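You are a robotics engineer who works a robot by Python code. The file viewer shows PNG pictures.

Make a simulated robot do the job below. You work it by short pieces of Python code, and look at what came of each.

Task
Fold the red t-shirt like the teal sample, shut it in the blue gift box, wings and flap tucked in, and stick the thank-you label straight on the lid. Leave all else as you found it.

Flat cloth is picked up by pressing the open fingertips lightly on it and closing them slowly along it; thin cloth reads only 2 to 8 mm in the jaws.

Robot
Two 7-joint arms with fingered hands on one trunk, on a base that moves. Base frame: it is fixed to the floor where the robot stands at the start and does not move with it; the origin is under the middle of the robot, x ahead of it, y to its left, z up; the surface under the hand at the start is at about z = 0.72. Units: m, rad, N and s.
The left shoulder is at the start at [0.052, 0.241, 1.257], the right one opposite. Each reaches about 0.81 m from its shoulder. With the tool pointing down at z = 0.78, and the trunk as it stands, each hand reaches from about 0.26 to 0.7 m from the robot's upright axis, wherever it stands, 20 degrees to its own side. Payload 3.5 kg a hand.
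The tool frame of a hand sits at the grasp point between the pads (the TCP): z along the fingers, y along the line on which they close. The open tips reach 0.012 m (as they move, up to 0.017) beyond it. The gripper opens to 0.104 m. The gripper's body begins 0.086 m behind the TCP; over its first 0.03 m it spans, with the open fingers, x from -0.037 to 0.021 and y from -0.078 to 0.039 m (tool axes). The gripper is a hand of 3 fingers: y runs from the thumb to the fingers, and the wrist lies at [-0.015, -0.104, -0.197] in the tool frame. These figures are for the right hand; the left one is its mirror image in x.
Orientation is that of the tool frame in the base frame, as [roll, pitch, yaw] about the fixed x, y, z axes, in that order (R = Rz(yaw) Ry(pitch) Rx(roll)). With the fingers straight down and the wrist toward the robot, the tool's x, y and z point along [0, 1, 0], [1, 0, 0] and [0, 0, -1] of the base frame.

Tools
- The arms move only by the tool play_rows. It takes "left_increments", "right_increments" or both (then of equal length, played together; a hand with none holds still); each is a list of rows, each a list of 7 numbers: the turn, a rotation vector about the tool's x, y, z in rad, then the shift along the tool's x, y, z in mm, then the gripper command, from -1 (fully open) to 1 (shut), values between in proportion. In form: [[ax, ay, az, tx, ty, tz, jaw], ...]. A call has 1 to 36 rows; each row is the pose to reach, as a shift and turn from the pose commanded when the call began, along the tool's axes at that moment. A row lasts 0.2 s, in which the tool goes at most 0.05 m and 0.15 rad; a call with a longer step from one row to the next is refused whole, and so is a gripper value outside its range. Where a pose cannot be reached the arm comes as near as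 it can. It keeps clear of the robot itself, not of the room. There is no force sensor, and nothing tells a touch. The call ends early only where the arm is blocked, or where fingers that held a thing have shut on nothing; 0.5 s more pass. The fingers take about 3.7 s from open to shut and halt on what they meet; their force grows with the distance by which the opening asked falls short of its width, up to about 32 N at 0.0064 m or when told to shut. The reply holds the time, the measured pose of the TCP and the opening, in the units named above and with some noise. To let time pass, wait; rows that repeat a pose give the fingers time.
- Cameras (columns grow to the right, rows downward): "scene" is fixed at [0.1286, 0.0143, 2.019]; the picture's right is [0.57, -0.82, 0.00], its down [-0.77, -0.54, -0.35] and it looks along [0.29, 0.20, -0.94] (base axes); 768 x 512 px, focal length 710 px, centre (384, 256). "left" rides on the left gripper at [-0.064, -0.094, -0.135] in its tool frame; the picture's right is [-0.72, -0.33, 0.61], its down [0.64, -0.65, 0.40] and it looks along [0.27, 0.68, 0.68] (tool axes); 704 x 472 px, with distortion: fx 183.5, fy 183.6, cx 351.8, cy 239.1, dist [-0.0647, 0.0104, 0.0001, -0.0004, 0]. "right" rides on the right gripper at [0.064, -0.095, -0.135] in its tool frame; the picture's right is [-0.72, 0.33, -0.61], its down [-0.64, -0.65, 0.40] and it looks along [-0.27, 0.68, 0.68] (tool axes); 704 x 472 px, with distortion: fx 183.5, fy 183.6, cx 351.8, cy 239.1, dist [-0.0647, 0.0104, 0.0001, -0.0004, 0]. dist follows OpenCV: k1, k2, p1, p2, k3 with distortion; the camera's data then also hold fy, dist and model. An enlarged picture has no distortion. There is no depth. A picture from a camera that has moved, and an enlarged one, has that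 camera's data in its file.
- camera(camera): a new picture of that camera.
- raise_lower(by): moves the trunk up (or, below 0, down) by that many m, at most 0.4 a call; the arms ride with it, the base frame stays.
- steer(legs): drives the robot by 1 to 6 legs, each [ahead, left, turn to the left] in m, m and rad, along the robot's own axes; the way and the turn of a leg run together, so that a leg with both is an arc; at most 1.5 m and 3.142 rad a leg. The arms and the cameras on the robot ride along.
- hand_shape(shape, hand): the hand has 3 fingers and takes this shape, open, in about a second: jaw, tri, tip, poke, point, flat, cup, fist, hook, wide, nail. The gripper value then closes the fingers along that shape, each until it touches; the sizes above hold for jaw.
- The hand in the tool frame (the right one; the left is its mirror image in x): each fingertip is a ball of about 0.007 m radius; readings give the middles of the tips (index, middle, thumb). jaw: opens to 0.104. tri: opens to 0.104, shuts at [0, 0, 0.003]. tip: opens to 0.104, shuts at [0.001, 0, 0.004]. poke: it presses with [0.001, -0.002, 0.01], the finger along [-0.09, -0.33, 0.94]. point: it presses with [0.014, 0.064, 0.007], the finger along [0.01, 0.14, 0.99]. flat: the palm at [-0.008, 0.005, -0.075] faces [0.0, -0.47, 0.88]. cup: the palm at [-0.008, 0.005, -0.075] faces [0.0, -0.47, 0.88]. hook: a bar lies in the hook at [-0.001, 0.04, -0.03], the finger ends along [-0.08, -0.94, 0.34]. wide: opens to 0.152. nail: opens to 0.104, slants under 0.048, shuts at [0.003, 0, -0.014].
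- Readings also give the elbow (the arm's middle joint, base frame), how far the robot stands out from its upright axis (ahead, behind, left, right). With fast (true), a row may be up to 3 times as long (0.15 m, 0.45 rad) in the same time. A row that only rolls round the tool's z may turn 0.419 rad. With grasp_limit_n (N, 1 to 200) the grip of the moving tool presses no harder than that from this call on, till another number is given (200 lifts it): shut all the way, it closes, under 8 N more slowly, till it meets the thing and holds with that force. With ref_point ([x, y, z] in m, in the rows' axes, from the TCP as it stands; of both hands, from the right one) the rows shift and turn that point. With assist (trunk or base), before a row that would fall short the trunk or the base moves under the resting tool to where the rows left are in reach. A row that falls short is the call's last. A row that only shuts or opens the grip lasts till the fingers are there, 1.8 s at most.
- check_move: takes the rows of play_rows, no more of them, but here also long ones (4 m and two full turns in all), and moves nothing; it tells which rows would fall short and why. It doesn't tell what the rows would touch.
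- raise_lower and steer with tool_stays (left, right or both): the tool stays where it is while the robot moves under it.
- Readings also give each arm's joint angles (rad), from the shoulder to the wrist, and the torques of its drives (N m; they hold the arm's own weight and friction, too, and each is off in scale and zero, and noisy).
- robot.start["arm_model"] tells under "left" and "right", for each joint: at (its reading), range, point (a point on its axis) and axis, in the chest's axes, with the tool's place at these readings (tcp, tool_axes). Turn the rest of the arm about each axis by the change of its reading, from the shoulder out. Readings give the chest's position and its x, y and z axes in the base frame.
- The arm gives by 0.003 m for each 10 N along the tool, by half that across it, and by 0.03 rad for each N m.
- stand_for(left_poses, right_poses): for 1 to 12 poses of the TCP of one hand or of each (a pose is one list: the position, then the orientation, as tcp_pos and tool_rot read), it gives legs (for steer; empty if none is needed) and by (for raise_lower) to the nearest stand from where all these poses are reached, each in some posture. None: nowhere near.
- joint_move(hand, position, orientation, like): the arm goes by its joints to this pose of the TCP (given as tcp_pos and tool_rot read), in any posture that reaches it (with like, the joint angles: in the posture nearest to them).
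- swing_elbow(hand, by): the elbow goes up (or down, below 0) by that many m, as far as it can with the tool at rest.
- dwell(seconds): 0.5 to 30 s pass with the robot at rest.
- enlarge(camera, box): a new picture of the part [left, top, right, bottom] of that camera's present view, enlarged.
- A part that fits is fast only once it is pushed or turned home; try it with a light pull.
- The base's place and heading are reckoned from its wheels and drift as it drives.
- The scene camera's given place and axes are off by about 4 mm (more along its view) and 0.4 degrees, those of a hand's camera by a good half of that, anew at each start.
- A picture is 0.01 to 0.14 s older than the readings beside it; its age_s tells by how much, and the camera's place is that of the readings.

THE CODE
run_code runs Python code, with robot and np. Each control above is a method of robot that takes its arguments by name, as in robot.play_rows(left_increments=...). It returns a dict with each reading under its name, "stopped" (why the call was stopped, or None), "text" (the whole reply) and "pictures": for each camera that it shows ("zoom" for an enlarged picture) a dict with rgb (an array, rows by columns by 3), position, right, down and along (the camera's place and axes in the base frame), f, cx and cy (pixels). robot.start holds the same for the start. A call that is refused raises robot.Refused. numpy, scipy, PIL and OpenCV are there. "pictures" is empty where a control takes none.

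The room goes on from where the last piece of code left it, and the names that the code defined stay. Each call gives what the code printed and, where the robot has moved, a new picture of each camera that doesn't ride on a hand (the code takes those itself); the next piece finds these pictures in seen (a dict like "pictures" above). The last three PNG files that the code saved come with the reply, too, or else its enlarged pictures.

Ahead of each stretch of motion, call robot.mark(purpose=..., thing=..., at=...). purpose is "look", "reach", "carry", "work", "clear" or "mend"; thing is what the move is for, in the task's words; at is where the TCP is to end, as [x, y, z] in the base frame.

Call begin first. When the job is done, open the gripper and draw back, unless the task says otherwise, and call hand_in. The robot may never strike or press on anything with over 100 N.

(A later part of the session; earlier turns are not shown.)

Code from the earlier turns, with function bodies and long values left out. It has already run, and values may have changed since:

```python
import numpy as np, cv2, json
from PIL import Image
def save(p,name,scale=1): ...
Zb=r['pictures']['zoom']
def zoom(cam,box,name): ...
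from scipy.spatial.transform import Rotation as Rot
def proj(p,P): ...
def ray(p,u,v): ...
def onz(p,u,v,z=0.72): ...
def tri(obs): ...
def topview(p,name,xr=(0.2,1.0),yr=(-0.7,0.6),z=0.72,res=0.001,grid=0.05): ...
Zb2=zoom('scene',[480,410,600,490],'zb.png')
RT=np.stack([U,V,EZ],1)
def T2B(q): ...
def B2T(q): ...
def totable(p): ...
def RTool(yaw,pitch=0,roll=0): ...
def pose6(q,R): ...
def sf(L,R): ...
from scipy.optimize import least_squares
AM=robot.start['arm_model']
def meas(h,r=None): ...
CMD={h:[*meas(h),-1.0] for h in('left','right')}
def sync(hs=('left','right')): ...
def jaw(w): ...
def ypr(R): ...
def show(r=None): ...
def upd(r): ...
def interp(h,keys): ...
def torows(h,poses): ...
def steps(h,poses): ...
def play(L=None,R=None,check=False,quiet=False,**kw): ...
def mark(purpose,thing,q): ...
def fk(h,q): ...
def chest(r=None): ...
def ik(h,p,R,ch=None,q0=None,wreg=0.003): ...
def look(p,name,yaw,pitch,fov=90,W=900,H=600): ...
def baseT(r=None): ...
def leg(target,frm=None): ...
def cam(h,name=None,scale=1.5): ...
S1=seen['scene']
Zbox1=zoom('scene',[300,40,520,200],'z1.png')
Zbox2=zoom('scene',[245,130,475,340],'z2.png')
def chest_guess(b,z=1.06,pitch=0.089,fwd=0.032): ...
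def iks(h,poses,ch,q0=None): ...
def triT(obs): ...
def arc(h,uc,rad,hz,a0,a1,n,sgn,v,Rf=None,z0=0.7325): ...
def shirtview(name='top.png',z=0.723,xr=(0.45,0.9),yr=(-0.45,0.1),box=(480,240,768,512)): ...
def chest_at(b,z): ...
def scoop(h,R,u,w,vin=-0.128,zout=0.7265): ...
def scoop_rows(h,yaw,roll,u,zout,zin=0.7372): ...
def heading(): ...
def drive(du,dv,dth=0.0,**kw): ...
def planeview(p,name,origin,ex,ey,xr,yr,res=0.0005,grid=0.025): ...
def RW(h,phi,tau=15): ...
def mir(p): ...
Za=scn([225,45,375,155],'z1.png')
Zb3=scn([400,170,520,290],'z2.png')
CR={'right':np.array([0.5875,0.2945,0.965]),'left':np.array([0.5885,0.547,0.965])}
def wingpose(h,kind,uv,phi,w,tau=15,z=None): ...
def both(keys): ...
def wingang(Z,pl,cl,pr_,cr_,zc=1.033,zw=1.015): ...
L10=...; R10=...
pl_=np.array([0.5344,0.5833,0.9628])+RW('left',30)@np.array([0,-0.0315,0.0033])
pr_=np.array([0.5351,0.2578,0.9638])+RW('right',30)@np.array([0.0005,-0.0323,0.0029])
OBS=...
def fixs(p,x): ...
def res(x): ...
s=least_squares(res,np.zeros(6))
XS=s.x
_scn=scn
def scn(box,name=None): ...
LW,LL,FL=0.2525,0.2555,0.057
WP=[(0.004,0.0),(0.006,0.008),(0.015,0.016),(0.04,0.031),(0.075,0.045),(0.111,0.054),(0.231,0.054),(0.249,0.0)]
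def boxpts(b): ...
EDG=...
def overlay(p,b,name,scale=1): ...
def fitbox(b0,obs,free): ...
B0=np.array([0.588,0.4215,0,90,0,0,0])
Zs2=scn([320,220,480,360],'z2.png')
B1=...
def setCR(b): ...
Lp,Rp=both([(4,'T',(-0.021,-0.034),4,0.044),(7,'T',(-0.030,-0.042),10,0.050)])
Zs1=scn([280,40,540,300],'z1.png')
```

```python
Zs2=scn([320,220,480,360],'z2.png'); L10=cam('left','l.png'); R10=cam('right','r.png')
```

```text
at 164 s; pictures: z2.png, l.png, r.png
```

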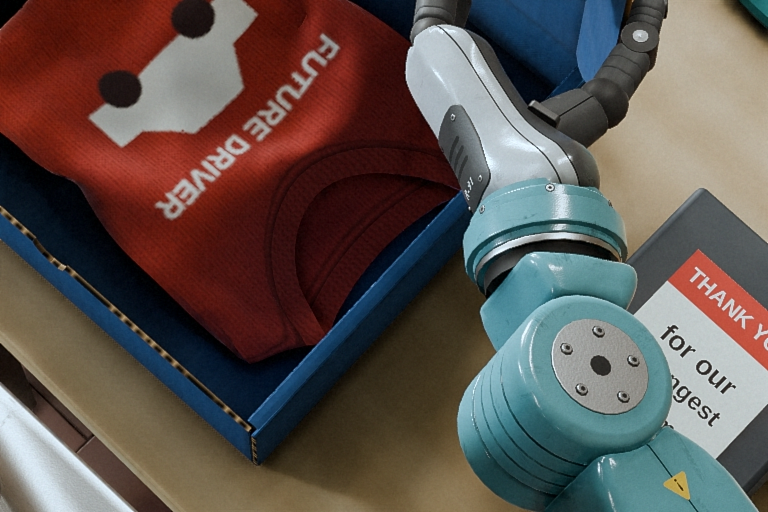

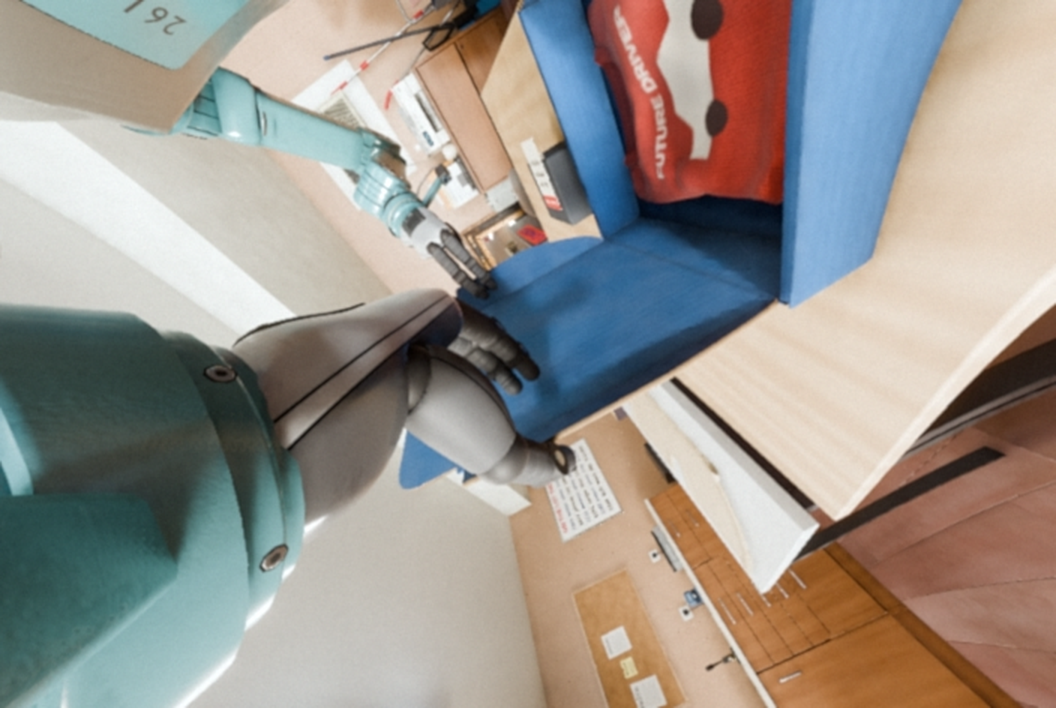

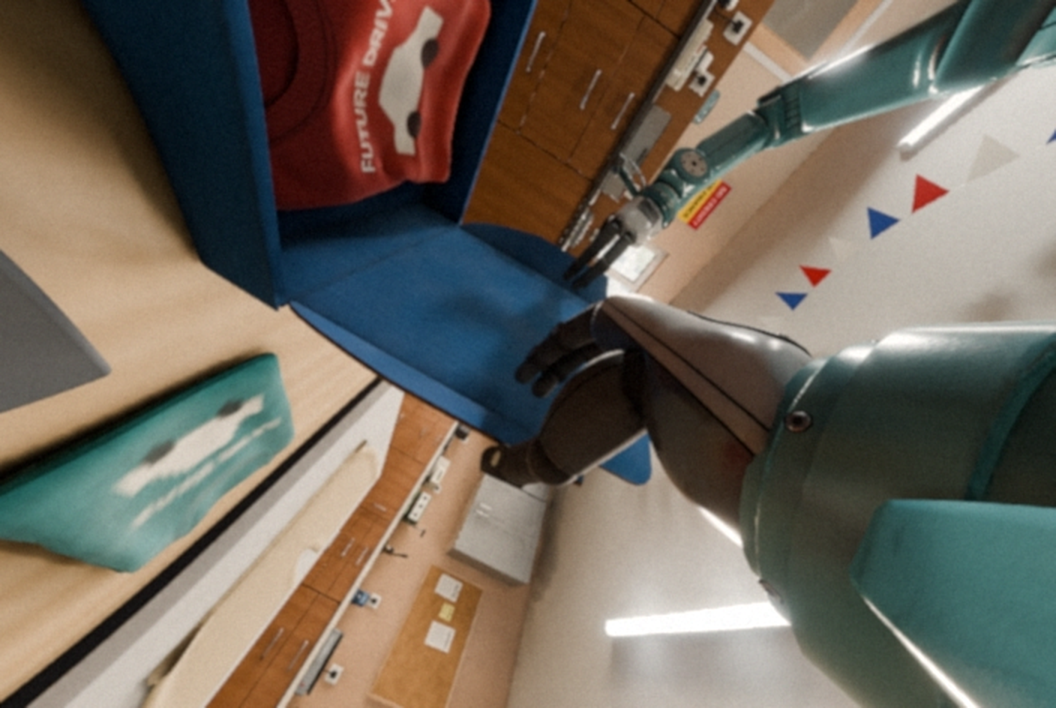

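```python
B2=fitbox(B1,[(Zs2,'FRb',(256,465)),(Zs2,'FRt',(249,433)),(Zs1,'WL6',(191,101)),(Zs1,'WL7',(250,88)),(Zs1,'WR6',(495,348)),(Zs1,'WR7',(489,270)),(L10,'BLt',(790/1.5,306/1.5)),(L10,'BLb',(872/1.5,260/1.5)),(R10,'BRt',(277/1.5,307/1.5)),(R10,'BRb',(201/1.5,260/1.5)),(R10,'BLt',(460/1.5,224/1.5))],[0,1,2,3,4,5])
overlay(Zs1,B2,'o1.png',1.4); overlay(L10,B2,'o2.png',1.5)
setCR(B2); print(CR)
```

```text
box [ 0.5724  0.4203  2.5417 88.0132 41.9009 41.9759  0.    ] res mm [-1.6  2.8  0.4  3.2 -2.2 -0.1  0.9  0.1 -0.5 -4.1 -2.1  0.6  1.   3.1  2.  -0.7 -0.4  1.9 -3.7  1.4  1.4  2.6]
{'right': array([0.5718, 0.2939, 0.965 ]), 'left': array([0.5606, 0.5461, 0.965 ])}
at 164 s; pictures: o1.png, o2.png
```

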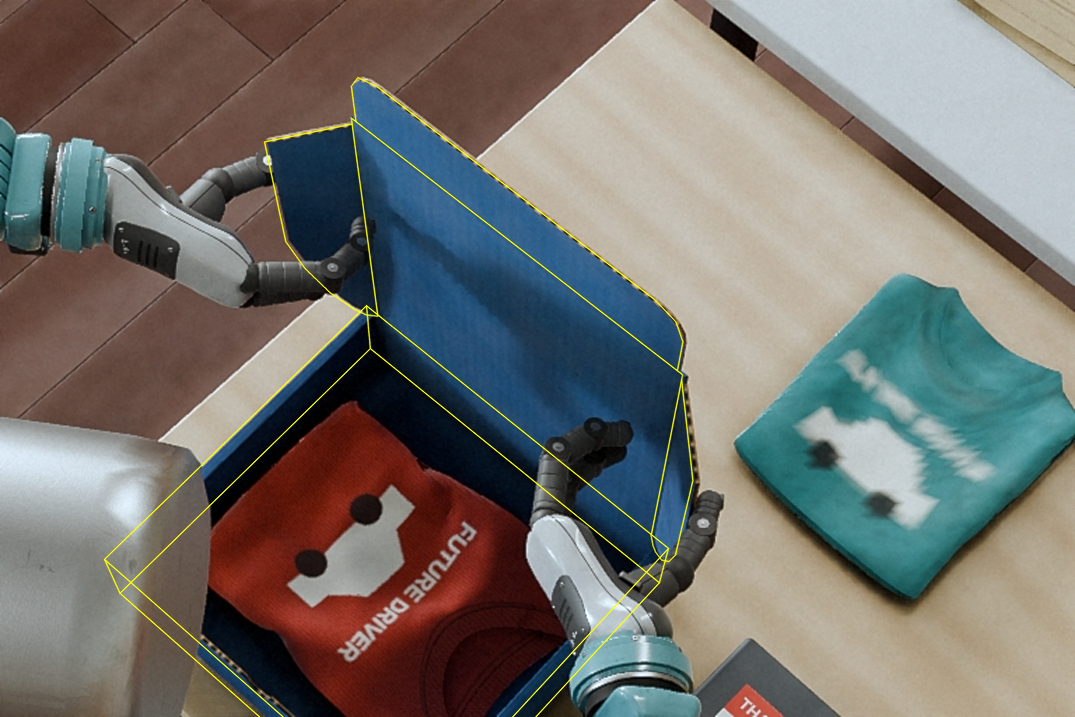

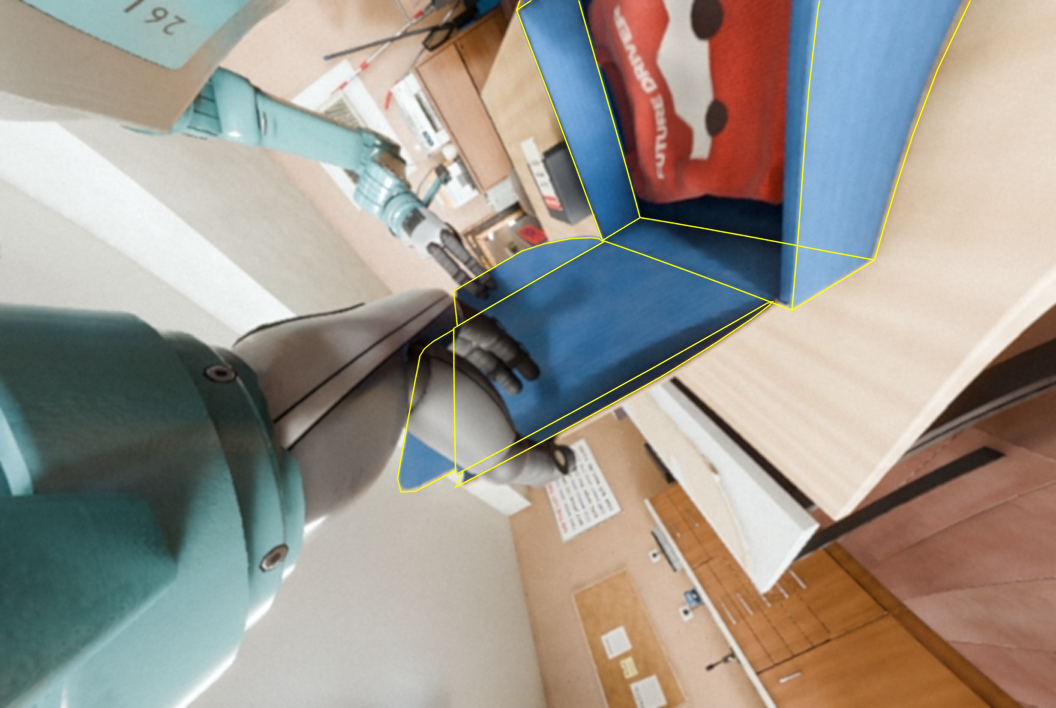

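```python
def shift(h,du,dv,dz=0):
    s=1 if h=='right' else -1; return CMD[h][0]+np.array([du,s*dv,dz])
Lp=interp('left',[(4,shift('left',0.022,-0.011),None,None),(6,shift('left',0.020,-0.019),None,None)]); Rp=interp('right',[(4,shift('right',0.014,-0.008),None,None),(6,shift('right',0.012,-0.016),None,None)])
r=play(Lp,Rp)
Zs1=scn([280,40,540,300],'z1.png'); Zs2=scn([320,220,480,360],'z2.png'); L10=cam('left','l.png'); R10=cam('right')
```

```text
t 165.6 stopped None base [0.1178, 0.3062, -0.135] chestT [0.1155 0.3234 1.1953] ax [0.982, -0.1314, -0.136]
left pos [0.5565 0.5714 0.9629] err mm [-0.4 -1.2 -2.1] rot err [-0.001  0.     0.   ] w 0.0502 elbow [0.189 0.858 1.149]
    q [1.129, 1.395, -1.541, 2.093, 0.768, 0.22, -1.014] tau [5.45, 4.55, 4.8, 1.77, -0.02, 0.96, 0.08] tips [[-0.0062, 0.0318, 0.004], [0.011, 0.0329, 0.0039], [0.0005, -0.0325, 0.003]]
right pos [0.5577 0.264  0.9642] err mm [ 1.  -0.3 -0.8] rot err [ 0.004 -0.    -0.001] w 0.0488 elbow [ 0.298 -0.134  1.051]
    q [0.92, 0.913, -1.33, 2.255, -0.208, -0.515, -0.187] tau [7.01, 2.33, 4.65, 2.48, -0.34, 0.46, -0.03] tips [[0.0057, 0.032, 0.0038], [-0.0102, 0.0321, 0.0042], [0.0003, -0.0335, 0.0035]]
at 166 s; pictures: scene, z1.png, z2.png, l.png
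```

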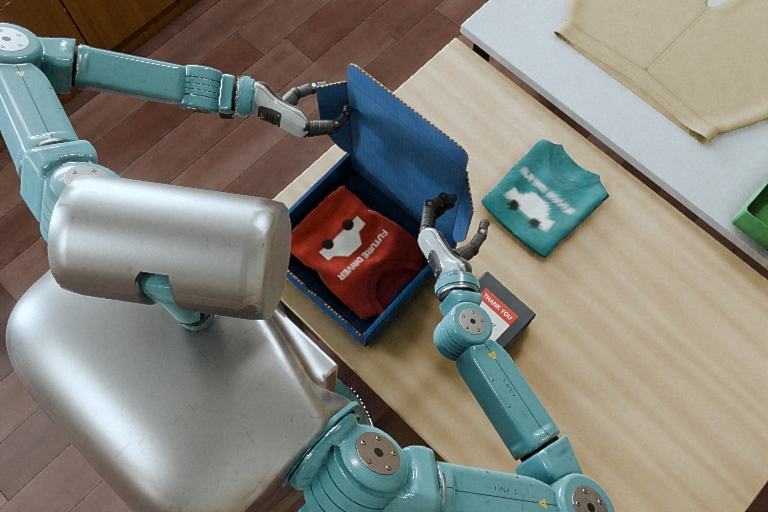

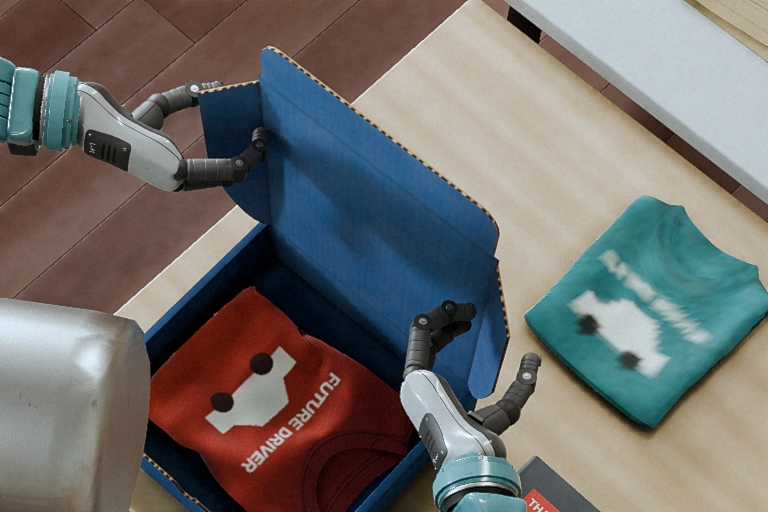

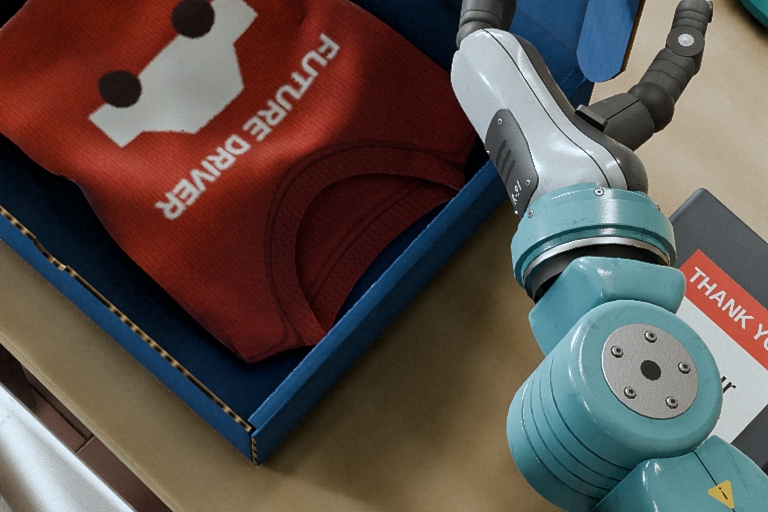

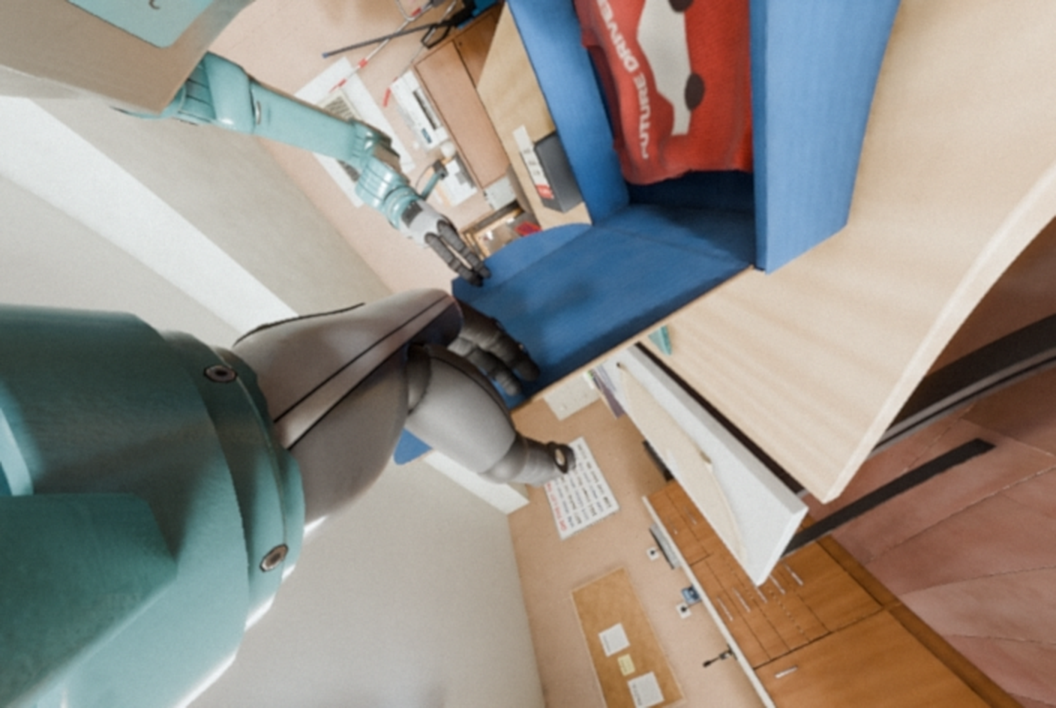

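```python
B3=fitbox(B2,[(Zs1,'WL6',(198,93)),(Zs1,'WL7',(259,81)),(Zs1,'WR6',(509,337)),(Zs1,'WR7',(497,262))],[3,4,5])
overlay(Zs1,B3,'o1.png',1.4); setCR(B3); print(CR)
```

```text
box [ 0.5724  0.4203  2.5417 90.3423 42.0948 36.842   0.    ] res mm [-1.7 -0.1  0.3 -0.6 -0.6 -3.2 -1.9  0.1]
{'right': array([0.5791, 0.2942, 0.965 ]), 'left': array([0.5679, 0.5464, 0.965 ])}
at 166 s; pictures: o1.png
```

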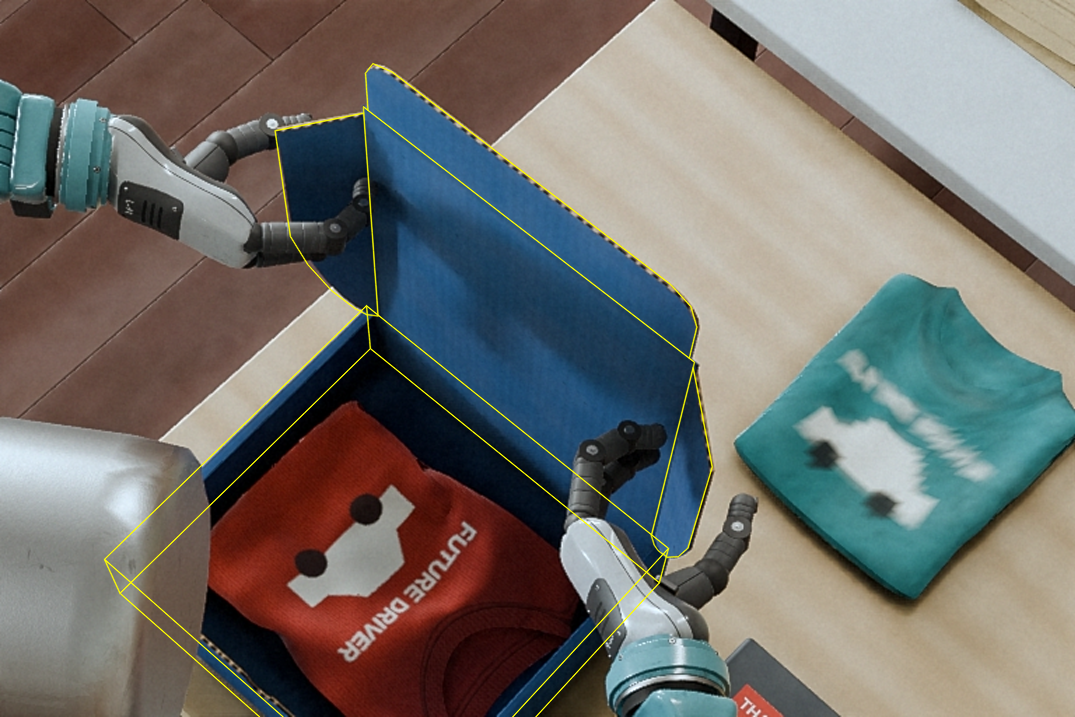

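```python
def wkeys(h,keys,back):
    return interp(h,[(k[0],*wingpose(h,'T',(k[1][0]+back*k[4],k[1][1]),k[2],k[3])) for k in keys])
K=[(3,(-0.021,-0.056),10,0.046,0),(5,(-0.0243,-0.046),10,0.042,0),(8,(-0.034,-0.0345),6,0.038,0.05),(11,(-0.040,-0.022),2,0.036,0.2),(14,(-0.043,-0.005),-2,0.036,0.5),(17,(-0.041,0.011),-4,0.036,0.8),(21,(-0.034,0.026),-5,0.036,1.0)]
Lp=wkeys('left',K,0.016); Rp=wkeys('right',K,0.007)
c=play(Lp,Rp,check=True)
if 'every row is in reach' in c['text']:
    mark('work','wings of the blue gift box',Rp[-1][0])
    r=play(Lp,Rp)
    Zs1=scn([280,40,540,300],'z1.png'); Zs2=scn([320,220,480,360],'z2.png'); L10=cam('left','l.png'); R10=cam('right')
```

```text
left max step [0.008 0.023] rows 21
right max step [0.006 0.023] rows 21
every row is in reach
left fingertips at the last pose, as now bent (base frame): [[0.621, 0.368, 0.956], [0.626, 0.368, 0.972], [0.627, 0.433, 0.962]]
right fingertips at the last pose, as now bent (base frame): [[0.61, 0.283, 0.957], [0.615, 0.282, 0.973], [0.595, 0.22, 0.963]]
t 170.3 stopped None base [0.1178, 0.3062, -0.135] chestT [0.1153 0.3235 1.1956] ax [0.982, -0.1314, -0.1357]
left pos [0.5495 0.4941 0.9627] err mm [ 0.2 -0.7 -2.3] rot err [0.002 0.    0.003] w 0.0352 elbow [0.254 0.828 1.113]
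    q [1.187, 1.129, -1.691, 2.34, 2.585, 0.682, -2.847] tau [6.42, 2.08, 4.55, 2.14, -0.64, 0.09, 0.09] tips [[-0.0062, 0.0249, 0.0041], [0.0113, 0.0248, 0.0043], [-0.0003, -0.0237, 0.0028]]
right pos [0.552  0.3457 0.9641] err mm [ 0.6 -0.1 -0.9] rot err [ 0.003  0.002 -0.003] w 0.0357 elbow [ 0.336 -0.016  0.982]
    q [0.852, 0.449, -1.353, 2.173, -0.367, -1.086, -0.243] tau [7.49, -0.36, 3.81, 3.03, -0.76, 0.46, -0.06] tips [[0.0062, 0.025, 0.0045], [-0.0108, 0.026, 0.004], [0.0004, -0.0251, 0.0021]]
at 170 s; pictures: scene, z1.png, z2.png, l.png
```

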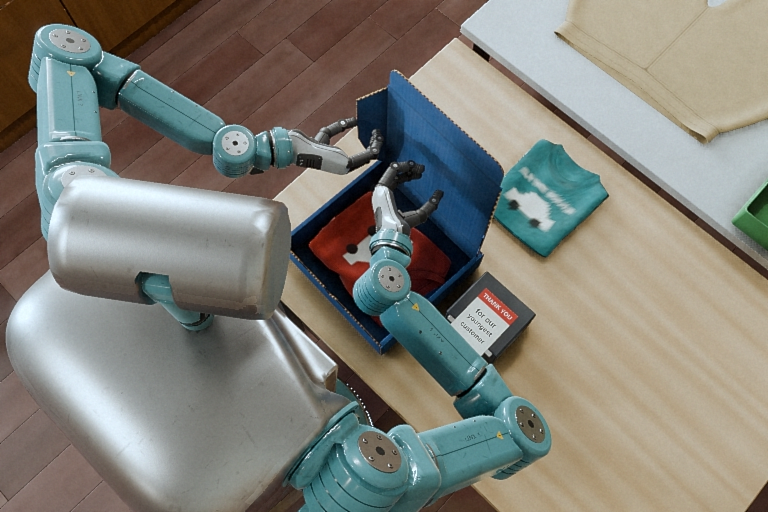

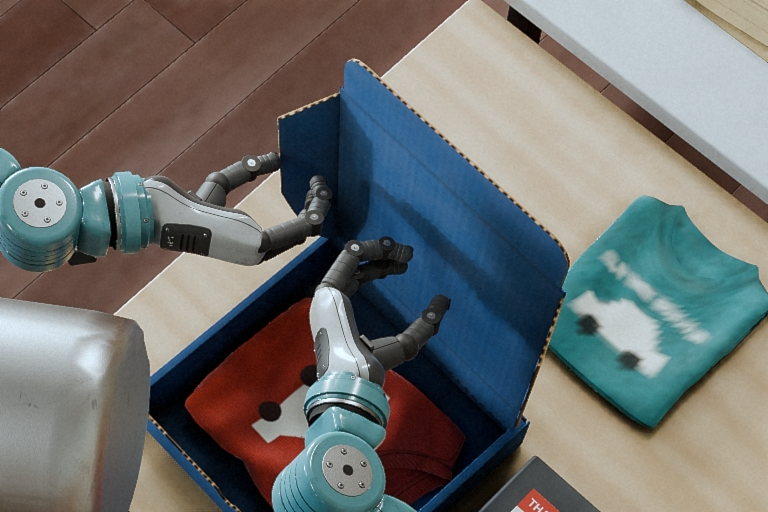

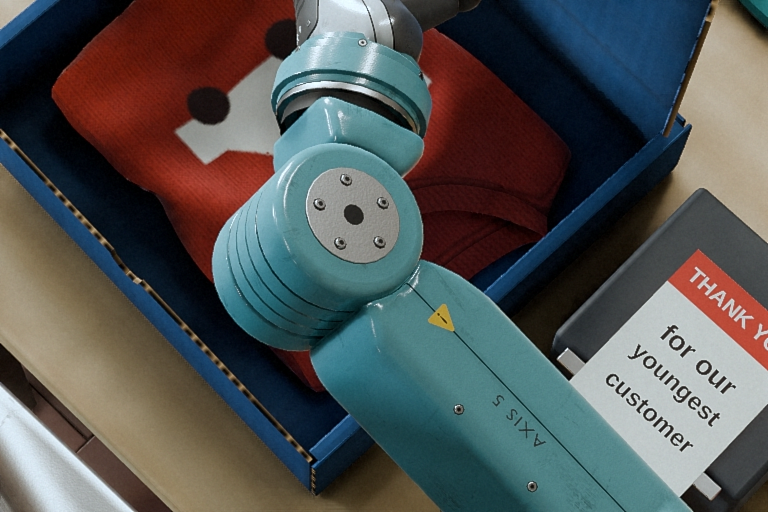

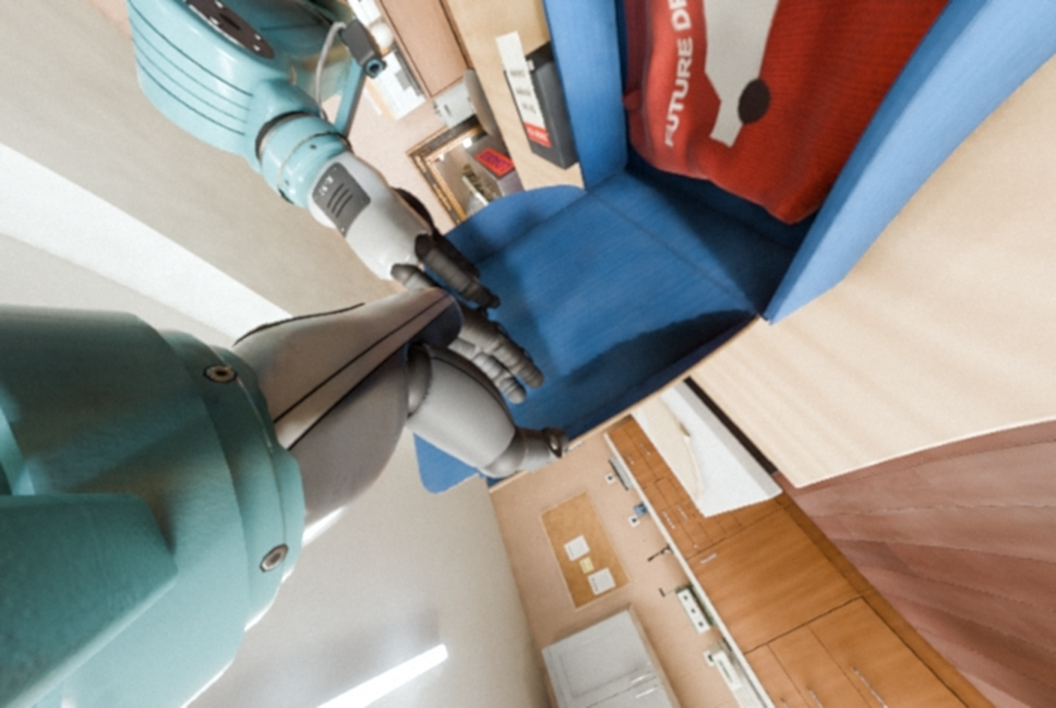

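```python
B4=fitbox([0.59,0.36,-5,90,60,60,0],[(Zs2,'FRb',(316,497)),(Zs2,'FRt',(310,460)),(Zs2,'BRt',(691,126)),(Zs2,'BRb',(682,163)),(Zs1,'WL6',(278,116)),(Zs1,'WL7',(339,94)),(Zs1,'WR6',(544,353)),(Zs1,'WR7',(564,295)),(L10,'BLt',(771/1.5,324/1.5)),(L10,'BLb',(838/1.5,284/1.5)),(L10,'WL6',(488/1.5,492/1.5))],[0,1,2,3,4,5])
overlay(Zs1,B4,'o1.png',1.4); overlay(R10,B4,'o2.png',1.5); setCR(B4); print(CR); print({k:np.round(v,3) for k,v in boxpts(B4).items() if k[-1]=='b'})
Zt=scn([200,30,620,400]); topview(totable(Zt),'top.png',xr=(0.25,0.7),yr=(0.0,0.65),res=0.0007,z=0.72)
```

```text
box [ 0.5979  0.3641 -2.5405 91.3387 60.4058 62.4805  0.    ] res mm [ 0.6  0.2  3.6  3.8  0.8 -1.4 -3.3  1.9  1.  -0.2  3.1 -2.5 -2.1  6.4  0.2 -2.1 -1.9  4.3  3.1  0.4 -1.8  1.1]
{'right': array([0.5964, 0.2378, 0.965 ]), 'left': array([0.6076, 0.49  , 0.965 ])}
{'FRb': array([0.333, 0.236, 0.72 ]), 'FLb': array([0.345, 0.515, 0.72 ]), 'BRb': array([0.594, 0.224, 0.72 ]), 'BLb': array([0.607, 0.504, 0.72 ])}
at 170 s; pictures: o1.png, o2.png, top.png
```

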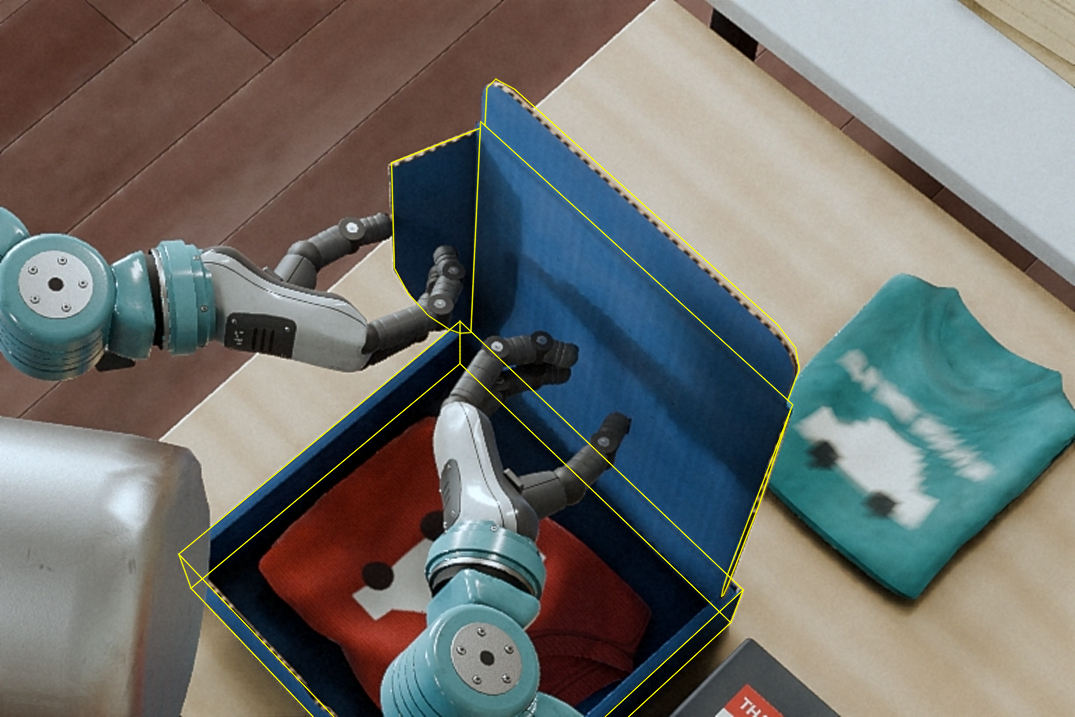

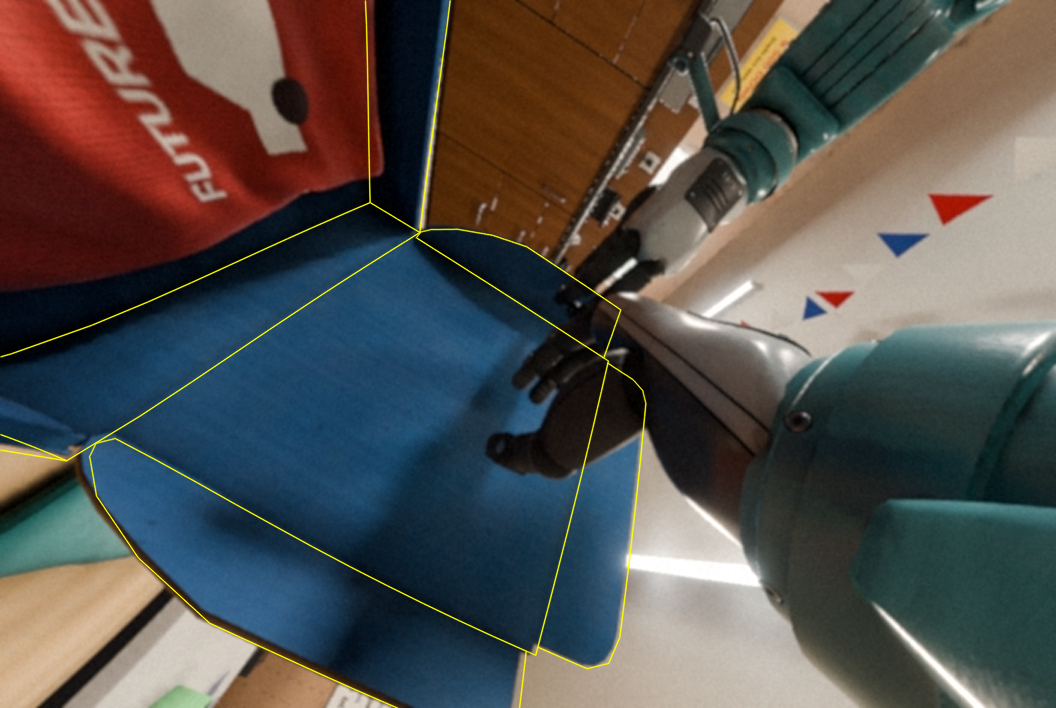

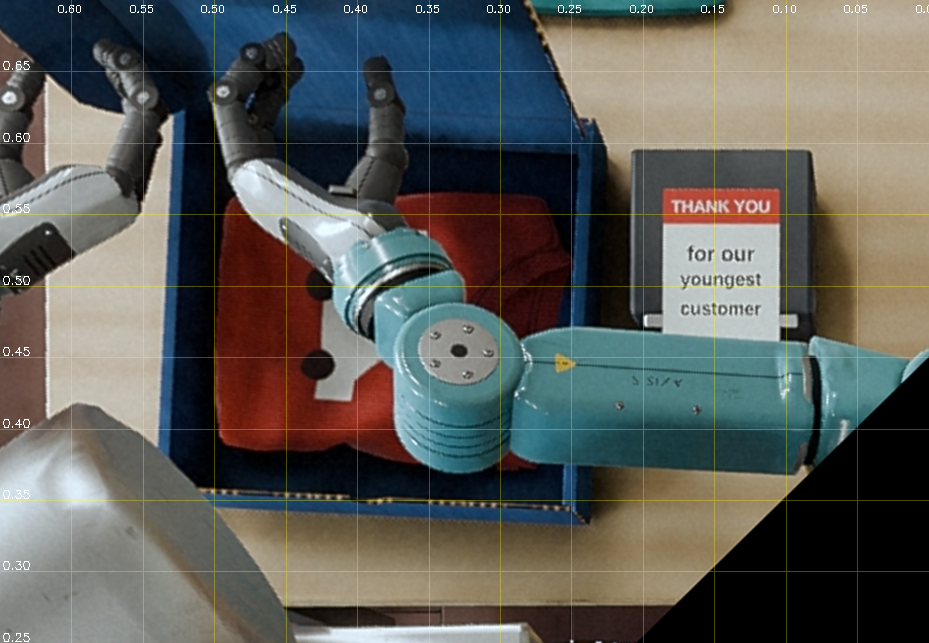

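```python
show()
p=scn([200,20,620,380],'a.png')
cam('left','b.png'); cam('right','c.png')
```

```text
t 170.3 stopped None base [0.1178, 0.3062, -0.135] chestT [0.1153 0.3235 1.1956] ax [0.982, -0.1314, -0.1357]
left pos [0.5495 0.4941 0.9627] err mm [ 0.2 -0.7 -2.3] rot err [0.002 0.    0.003] w 0.0352 elbow [0.254 0.828 1.113]
    q [1.187, 1.129, -1.691, 2.34, 2.585, 0.682, -2.847] tau [6.42, 2.08, 4.55, 2.14, -0.64, 0.09, 0.09] tips [[-0.0062, 0.0249, 0.0041], [0.0113, 0.0248, 0.0043], [-0.0003, -0.0237, 0.0028]]
right pos [0.552  0.3457 0.9641] err mm [ 0.6 -0.1 -0.9] rot err [ 0.003  0.002 -0.003] w 0.0357 elbow [ 0.336 -0.016  0.982]
    q [0.852, 0.449, -1.353, 2.173, -0.367, -1.086, -0.243] tau [7.49, -0.36, 3.81, 3.03, -0.76, 0.46, -0.06] tips [[0.0062, 0.025, 0.0045], [-0.0108, 0.026, 0.004], [0.0004, -0.0251, 0.0021]]
at 170 s; pictures: a.png, b.png, c.png
```

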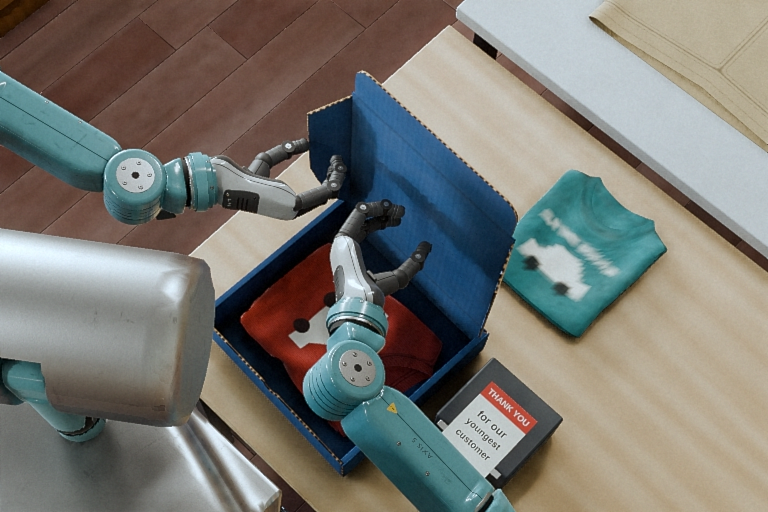

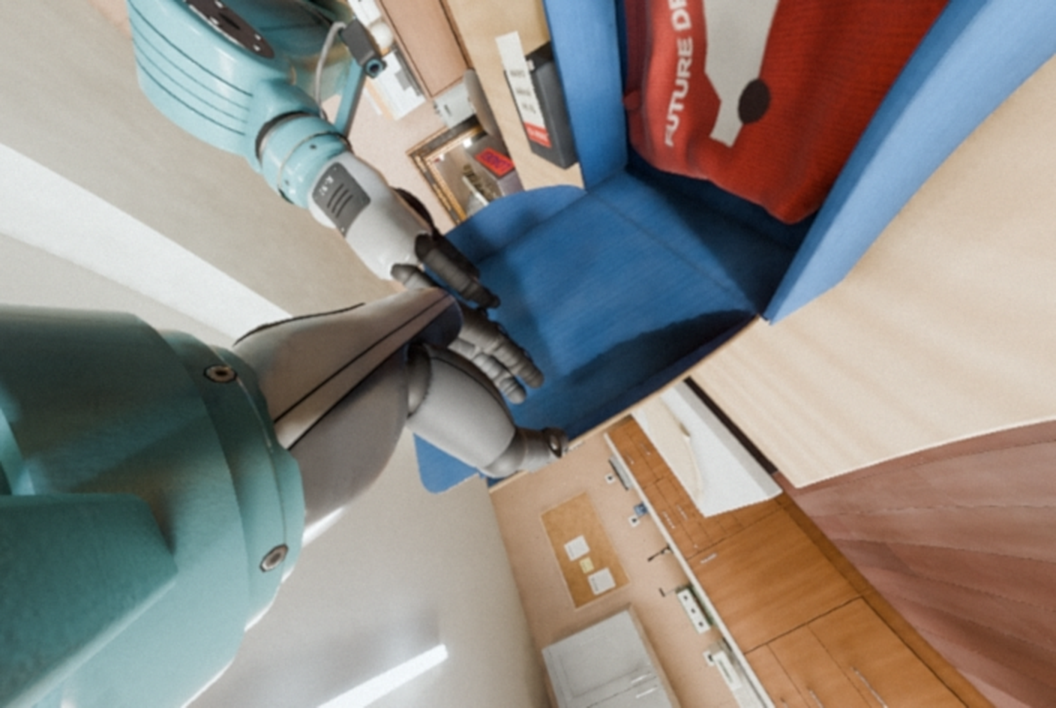

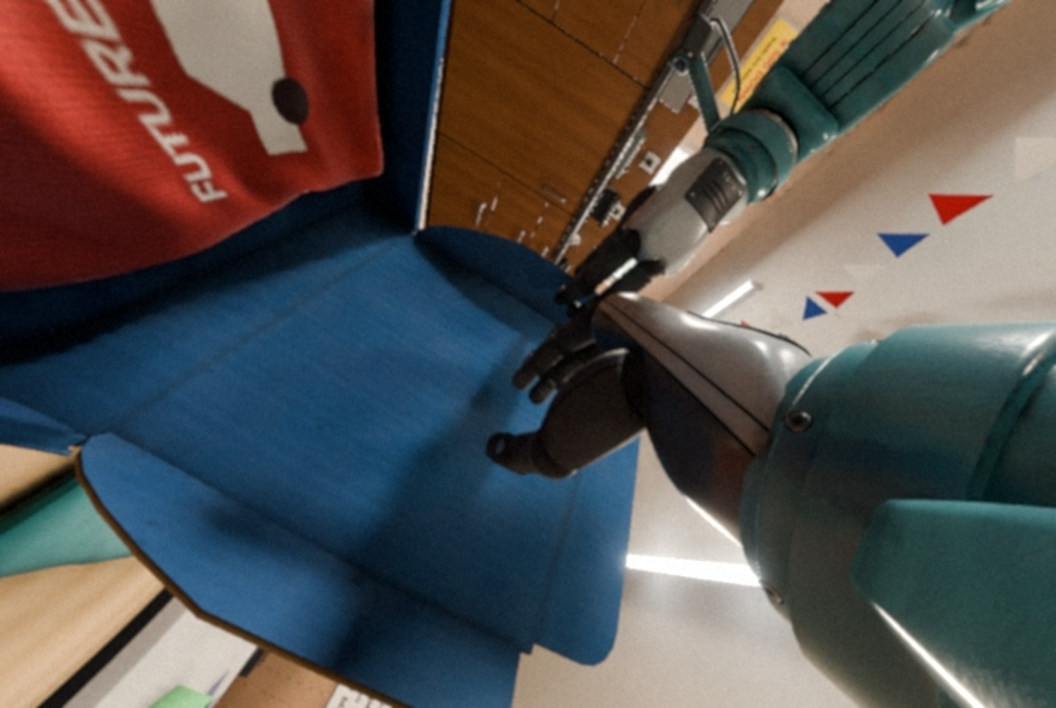

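```python
for h in('left','right'): print(h,np.round(AM[h]['range'],2).tolist())
print(WP,LL,LW,FL)
ch=chest()
def RC(beta,yaw=-2.5): return RTool(yaw,90-beta,0)
print(np.round(RC(20),2))
for z in (None,1.2587):
    c=ch if z is None else chest_at([0.066,0.321,0.0275],z)
    print('chest',z)
    iks('right',[(np.array([0.552,0.346,0.964]),CMD['right'][1]),(np.array([0.55,0.34,1.03]),Rot.from_matrix([CMD['right'][1],RC(25)]).mean().as_matrix()),(np.array([0.595,0.34,1.09]),RC(28)),(np.array([0.6,0.34,1.057]),RC(17)),(np.array([0.59,0.34,1.05]),RC(0)),(np.array([0.57,0.34,1.02]),RC(10)),(np.array([0.565,0.34,0.995]),RC(20))],c)
```

```text
left [[-1.15, 2.97], [-0.4, 2.57], [-2.57, 2.57], [0.03, 2.51], [-2.86, 2.86], [-2.01, 2.01], [-3.0, 3.0]]
right [[-1.15, 2.97], [-0.4, 2.57], [-2.57, 2.57], [0.03, 2.51], [-2.86, 2.86], [-2.01, 2.01], [-3.0, 3.0]]
[(0.004, 0.0), (0.006, 0.008), (0.015, 0.016), (0.04, 0.031), (0.075, 0.045), (0.111, 0.054), (0.231, 0.054), (0.249, 0.0)] 0.2555 0.2525 0.057
[[ 0.04  0.34  0.94]
 [ 1.   -0.01 -0.04]
 [ 0.    0.94 -0.34]]
chest None
r [0.552 0.346 0.964] q [ 0.85  0.45 -1.35  2.17 -0.37 -1.08 -0.24] e 0.000 0.000 elbow [ 0.34 -0.02  0.98]
r [0.55 0.34 1.03] q [ 0.61  0.31 -1.16  2.21 -0.83 -1.11  0.36] e 0.000 0.000 elbow [0.29 0.02 0.94]
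r [0.595 0.34  1.09 ] q [ 0.59 -0.03 -0.96  2.03 -1.05 -1.26  0.88] e 0.000 0.000 elbow [0.29 0.12 0.93]
r [0.6   0.34  1.057] q [ 0.58  0.08 -1.07  1.88 -1.33 -1.19  1.25] e 0.000 0.000 elbow [0.28 0.09 0.93]
r [0.59 0.34 1.05] q [ 0.64  0.15 -1.22  1.67 -1.68 -1.29  1.61] e 0.000 0.000 elbow [0.3  0.07 0.93]
r [0.57 0.34 1.02] q [ 0.55  0.15 -1.22  1.78 -1.56 -1.29  1.48] e 0.000 0.000 elbow [0.27 0.07 0.92]
r [0.565 0.34  0.995] q [ 0.5   0.14 -1.19  1.85 -1.4  -1.28  1.36] e 0.000 0.000 elbow [0.26 0.07 0.91]
chest 1.2587
r [0.552 0.346 0.964] q [ 0.73  0.44 -1.39  1.97 -0.54 -0.91 -0.1 ] e 0.000 0.000 elbow [ 0.3  -0.02  1.03]
r [0.55 0.34 1.03] q [ 0.52  0.34 -1.2   2.02 -1.   -0.99  0.59] e 0.000 0.000 elbow [0.26 0.01 0.99]
r [0.595 0.34  1.09 ] q [ 0.49  0.03 -0.99  1.88 -1.15 -1.18  1.11] e 0.000 0.000 elbow [0.26 0.1  0.99]
r [0.6   0.34  1.057] q [ 0.52  0.1  -1.11  1.67 -1.44 -1.18  1.5 ] e 0.000 0.000 elbow [0.26 0.08 0.99]
r [0.59 0.34 1.05] q [ 0.59  0.1  -1.26  1.4  -1.75 -1.36  1.84] e 0.000 0.000 elbow [0.28 0.08 0.99]
r [0.57 0.34 1.02] q [ 0.5   0.12 -1.25  1.53 -1.64 -1.32  1.72] e 0.000 0.000 elbow [0.26 0.08 0.98]
r [0.565 0.34  0.995] q [ 0.45  0.13 -1.22  1.61 -1.48 -1.28  1.61] e 0.000 0.000 elbow [0.24 0.07 0.98]
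at 170 s; pictures: none, as the robot has not moved
```

```python
def wingpt(b,h,r_,rho,lid,w,off=0.0):
    """point on the wing's outer face (off along its outward normal)"""
    s=1 if h=='left' else -1
    Rz=Rot.from_euler('z',np.radians(b[2])).as_matrix(); o=np.array([b[0],b[1],0.786])
    a=np.radians(lid); e=np.array([-np.cos(a),0,np.sin(a)]); n=np.array([-np.sin(a),0,-np.cos(a)]); Y=np.array([0,1.,0]); w=np.radians(w)
    d=s*Y*np.cos(w)+n*np.sin(w); m=s*Y*np.sin(w)-n*np.cos(w)
    return o+Rz@(e*r_+s*Y*LW/2+d*rho+m*off)
def RM(h,y,p,r): return RTool(y,p,r) if h=='right' else RTool(-y,p,-r)
for ypr in [(0,20,45),(30,20,40),(45,35,25),(20,45,45),(60,45,0),(0,45,55)]:
    print('====',ypr,'z',np.round(RM('right',*ypr)[:,2],2),'wrist',np.round(RM('right',*ypr)@[-0.015,-0.104,-0.197],2),'cam',np.round(RM('right',*ypr)@[0.064,-0.095,-0.135],2))
    for h,q0 in(('right',None),('left',None),('left',[1.1,0.9,-1.5,2.2,-0.5,-0.7,0.3])):
        iks(h,[(wingpt(B4,h,0.2,0.035,l,90,0.012),RM(h,*ypr)) for l in(90,22)],ch,q0)
```

```text
==== (0, 20, 45) z [ 0.24  0.71 -0.66] wrist [-0.14 -0.15  0.09] cam [-0.14 -0.05  0.1 ]
r [0.557 0.228 0.986] q [ 0.26  0.44 -0.21  2.27  0.66 -0.98  0.72] e 0.000 0.000 elbow [ 0.21 -0.04  0.92]
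r [0.393 0.235 0.828] q [-0.47  0.5  -0.3   2.26  0.47 -0.29  0.5 ] e 0.000 0.000 elbow [ 0.01 -0.06  0.96]
l [0.569 0.504 0.986] q [ 1.64  1.22 -1.94  2.12  2.84  0.26 -0.66] e 0.000 0.002 elbow [0.25 0.84 1.17]
l [0.406 0.511 0.828] q [ 1.16  1.25 -2.21  2.16  1.77  0.73 -0.06] e 0.000 0.001 elbow [0.21 0.85 1.12]
l [0.569 0.504 0.986] q [ 0.93  1.21 -1.11  2.12  0.52 -0.3   1.51] e 0.000 0.000 elbow [0.22 0.84 1.11]
l [0.406 0.511 0.828] q [-0.42  0.95 -0.29  2.16  0.17 -0.01  1.18] e 0.000 0.001 elbow [0.05 0.8  1.02]
==== (30, 20, 40) z [-0.09  0.69 -0.72] wrist [-0.06 -0.19  0.1 ] cam [-0.1 -0.1  0.1]
r [0.557 0.228 0.986] q [ 0.51  0.54 -0.23  1.93  1.36 -1.1   0.1 ] e 0.000 0.001 elbow [ 0.27 -0.06  0.96]
r [0.393 0.235 0.828] q [-0.23  0.53 -0.18  2.13  1.37 -0.78 -0.37] e 0.000 0.000 elbow [ 0.08 -0.07  0.94]
l [0.569 0.504 0.986] q [ 1.63  1.11 -1.83  1.73  2.84 -0.46 -0.83] e 0.000 0.001 elbow [0.28 0.83 1.17]
l [0.406 0.511 0.828] q [ 0.39  1.25 -1.05  1.95  2.84 -0.36 -1.39] e 0.000 0.002 elbow [0.16 0.84 1.08]
l [0.569 0.504 0.986] q [ 0.62  0.76 -0.34  1.73  1.72 -1.04 -0.14] e 0.000 0.001 elbow [0.25 0.77 1.01]
l [0.406 0.511 0.828] q [-0.19  0.71 -0.06  1.95  1.77 -0.88 -0.62] e 0.000 0.000 elbow [0.08 0.76 0.97]
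==== (45, 35, 25) z [ 0.07  0.67 -0.74] wrist [-0.06 -0.2   0.08] cam [-0.12 -0.11  0.07]
r [0.557 0.228 0.986] q [ 0.45  0.47 -0.15  1.93  1.45 -1.09 -0.38] e 0.000 0.001 elbow [ 0.26 -0.04  0.94]
r [0.393 0.235 0.828] q [-0.27  0.38 -0.07  2.08  1.53 -0.92 -0.94] e 0.000 0.000 elbow [ 0.06 -0.03  0.92]
l [0.569 0.504 0.986] q [ 1.33  1.13 -1.49  1.72  2.84 -0.54 -1.25] e 0.000 0.001 elbow [0.27 0.83 1.14]
l [0.406 0.511 0.828] q [ 0.16  1.18 -0.79  1.9   2.84 -0.51 -1.79] e 0.000 0.001 elbow [0.14 0.84 1.06]
l [0.569 0.504 0.986] q [ 1.55  1.12 -1.79  1.72 -0.04  0.52  1.69] e 0.000 0.001 elbow [0.28 0.83 1.16]
l [0.406 0.511 0.828] q [ 0.88  1.27 -1.67  1.9   0.36  0.52  0.8 ] e 0.000 0.001 elbow [0.2  0.85 1.11]
==== (20, 45, 45) z [ 0.23  0.84 -0.5 ] wrist [-0.1  -0.2   0.02] cam [-0.14 -0.1   0.03]
r [0.557 0.228 0.986] q [ 0.75  1.05 -1.06  1.97  0.62  0.2   0.93] e 0.000 0.001 elbow [ 0.26 -0.16  1.06]
r [0.393 0.235 0.828] q [ 0.11  0.98 -1.02  1.92  0.62  0.54  0.4 ] e 0.000 0.000 elbow [ 0.16 -0.15  1.  ]
l [0.569 0.504 0.986] q [ 0.55  1.02 -0.7   1.78  2.84 -0.46 -1.3 ] e 0.000 0.001 elbow [0.21 0.81 1.04]
l [0.406 0.511 0.828] q [-0.23  0.84 -0.33  1.76  2.84 -0.73 -1.8 ] e 0.000 0.000 elbow [0.07 0.78 0.99]
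l [0.569 0.504 0.986] q [ 0.97  1.15 -1.29  1.78  0.41  0.47  1.27] e 0.000 0.001 elbow [0.24 0.83 1.1 ]
l [0.406 0.511 0.828] q [ 0.41  1.17 -1.31  1.76  0.61  0.81  0.62] e 0.000 0.000 elbow [0.17 0.83 1.06]
==== (60, 45, 0) z [ 0.35  0.61 -0.71] wrist [-0.09 -0.19  0.07] cam [-0.14 -0.11  0.03]
r [0.557 0.228 0.986] q [ 0.33  0.5  -0.16  2.03  1.44 -0.89 -0.72] e 0.000 0.001 elbow [ 0.22 -0.05  0.94]
r [0.393 0.235 0.828] q [-0.38  0.32 -0.05  2.09  1.65 -0.83 -1.48] e 0.000 0.001 elbow [ 0.03 -0.01  0.93]
l [0.569 0.504 0.986] q [ 0.99  1.16 -1.16  1.84  2.84 -0.42 -1.67] e 0.000 0.001 elbow [0.24 0.83 1.11]
l [0.406 0.511 0.828] q [-0.16  1.06 -0.48  1.93  2.84 -0.54 -2.24] e 0.000 0.001 elbow [0.1  0.82 1.03]
l [0.569 0.504 0.986] q [ 1.27  1.19 -1.51  1.84  0.06  0.4   1.18] e 0.000 0.001 elbow [0.25 0.84 1.14]
l [0.406 0.511 0.828] q [ 0.57  1.28 -1.42  1.93  0.53  0.58  0.2 ] e 0.000 0.001 elbow [0.17 0.85 1.09]
==== (0, 45, 55) z [ 0.41  0.82 -0.41] wrist [-0.14 -0.17 -0.  ] cam [-0.16 -0.07  0.02]
r [0.557 0.228 0.986] q [ 0.21  0.76 -0.49  2.08  0.6  -0.04  0.72] e 0.000 0.000 elbow [ 0.19 -0.11  0.97]
r [0.393 0.235 0.828] q [-0.28  0.71 -0.62  1.91  0.42  0.52  0.49] e 0.000 0.000 elbow [ 0.07 -0.1   0.96]
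l [0.569 0.504 0.986] q [ 0.25  0.89 -0.43  1.93  2.84 -0.22 -1.36] e 0.000 0.001 elbow [0.17 0.79 1.  ]
l [0.406 0.511 0.828] q [-0.39  0.62 -0.17  1.79  2.84 -0.69 -1.83] e 0.000 0.000 elbow [0.02 0.73 0.96]
l [0.569 0.504 0.986] q [ 0.39  1.03 -0.67  1.93  0.53  0.24  1.04] e 0.000 0.000 elbow [0.19 0.81 1.03]
l [0.406 0.511 0.828] q [-0.18  0.96 -0.66  1.79  0.49  0.73  0.68] e 0.000 0.000 elbow [0.09 0.8  1.01]
at 170 s; pictures: none, as the robot has not moved
```

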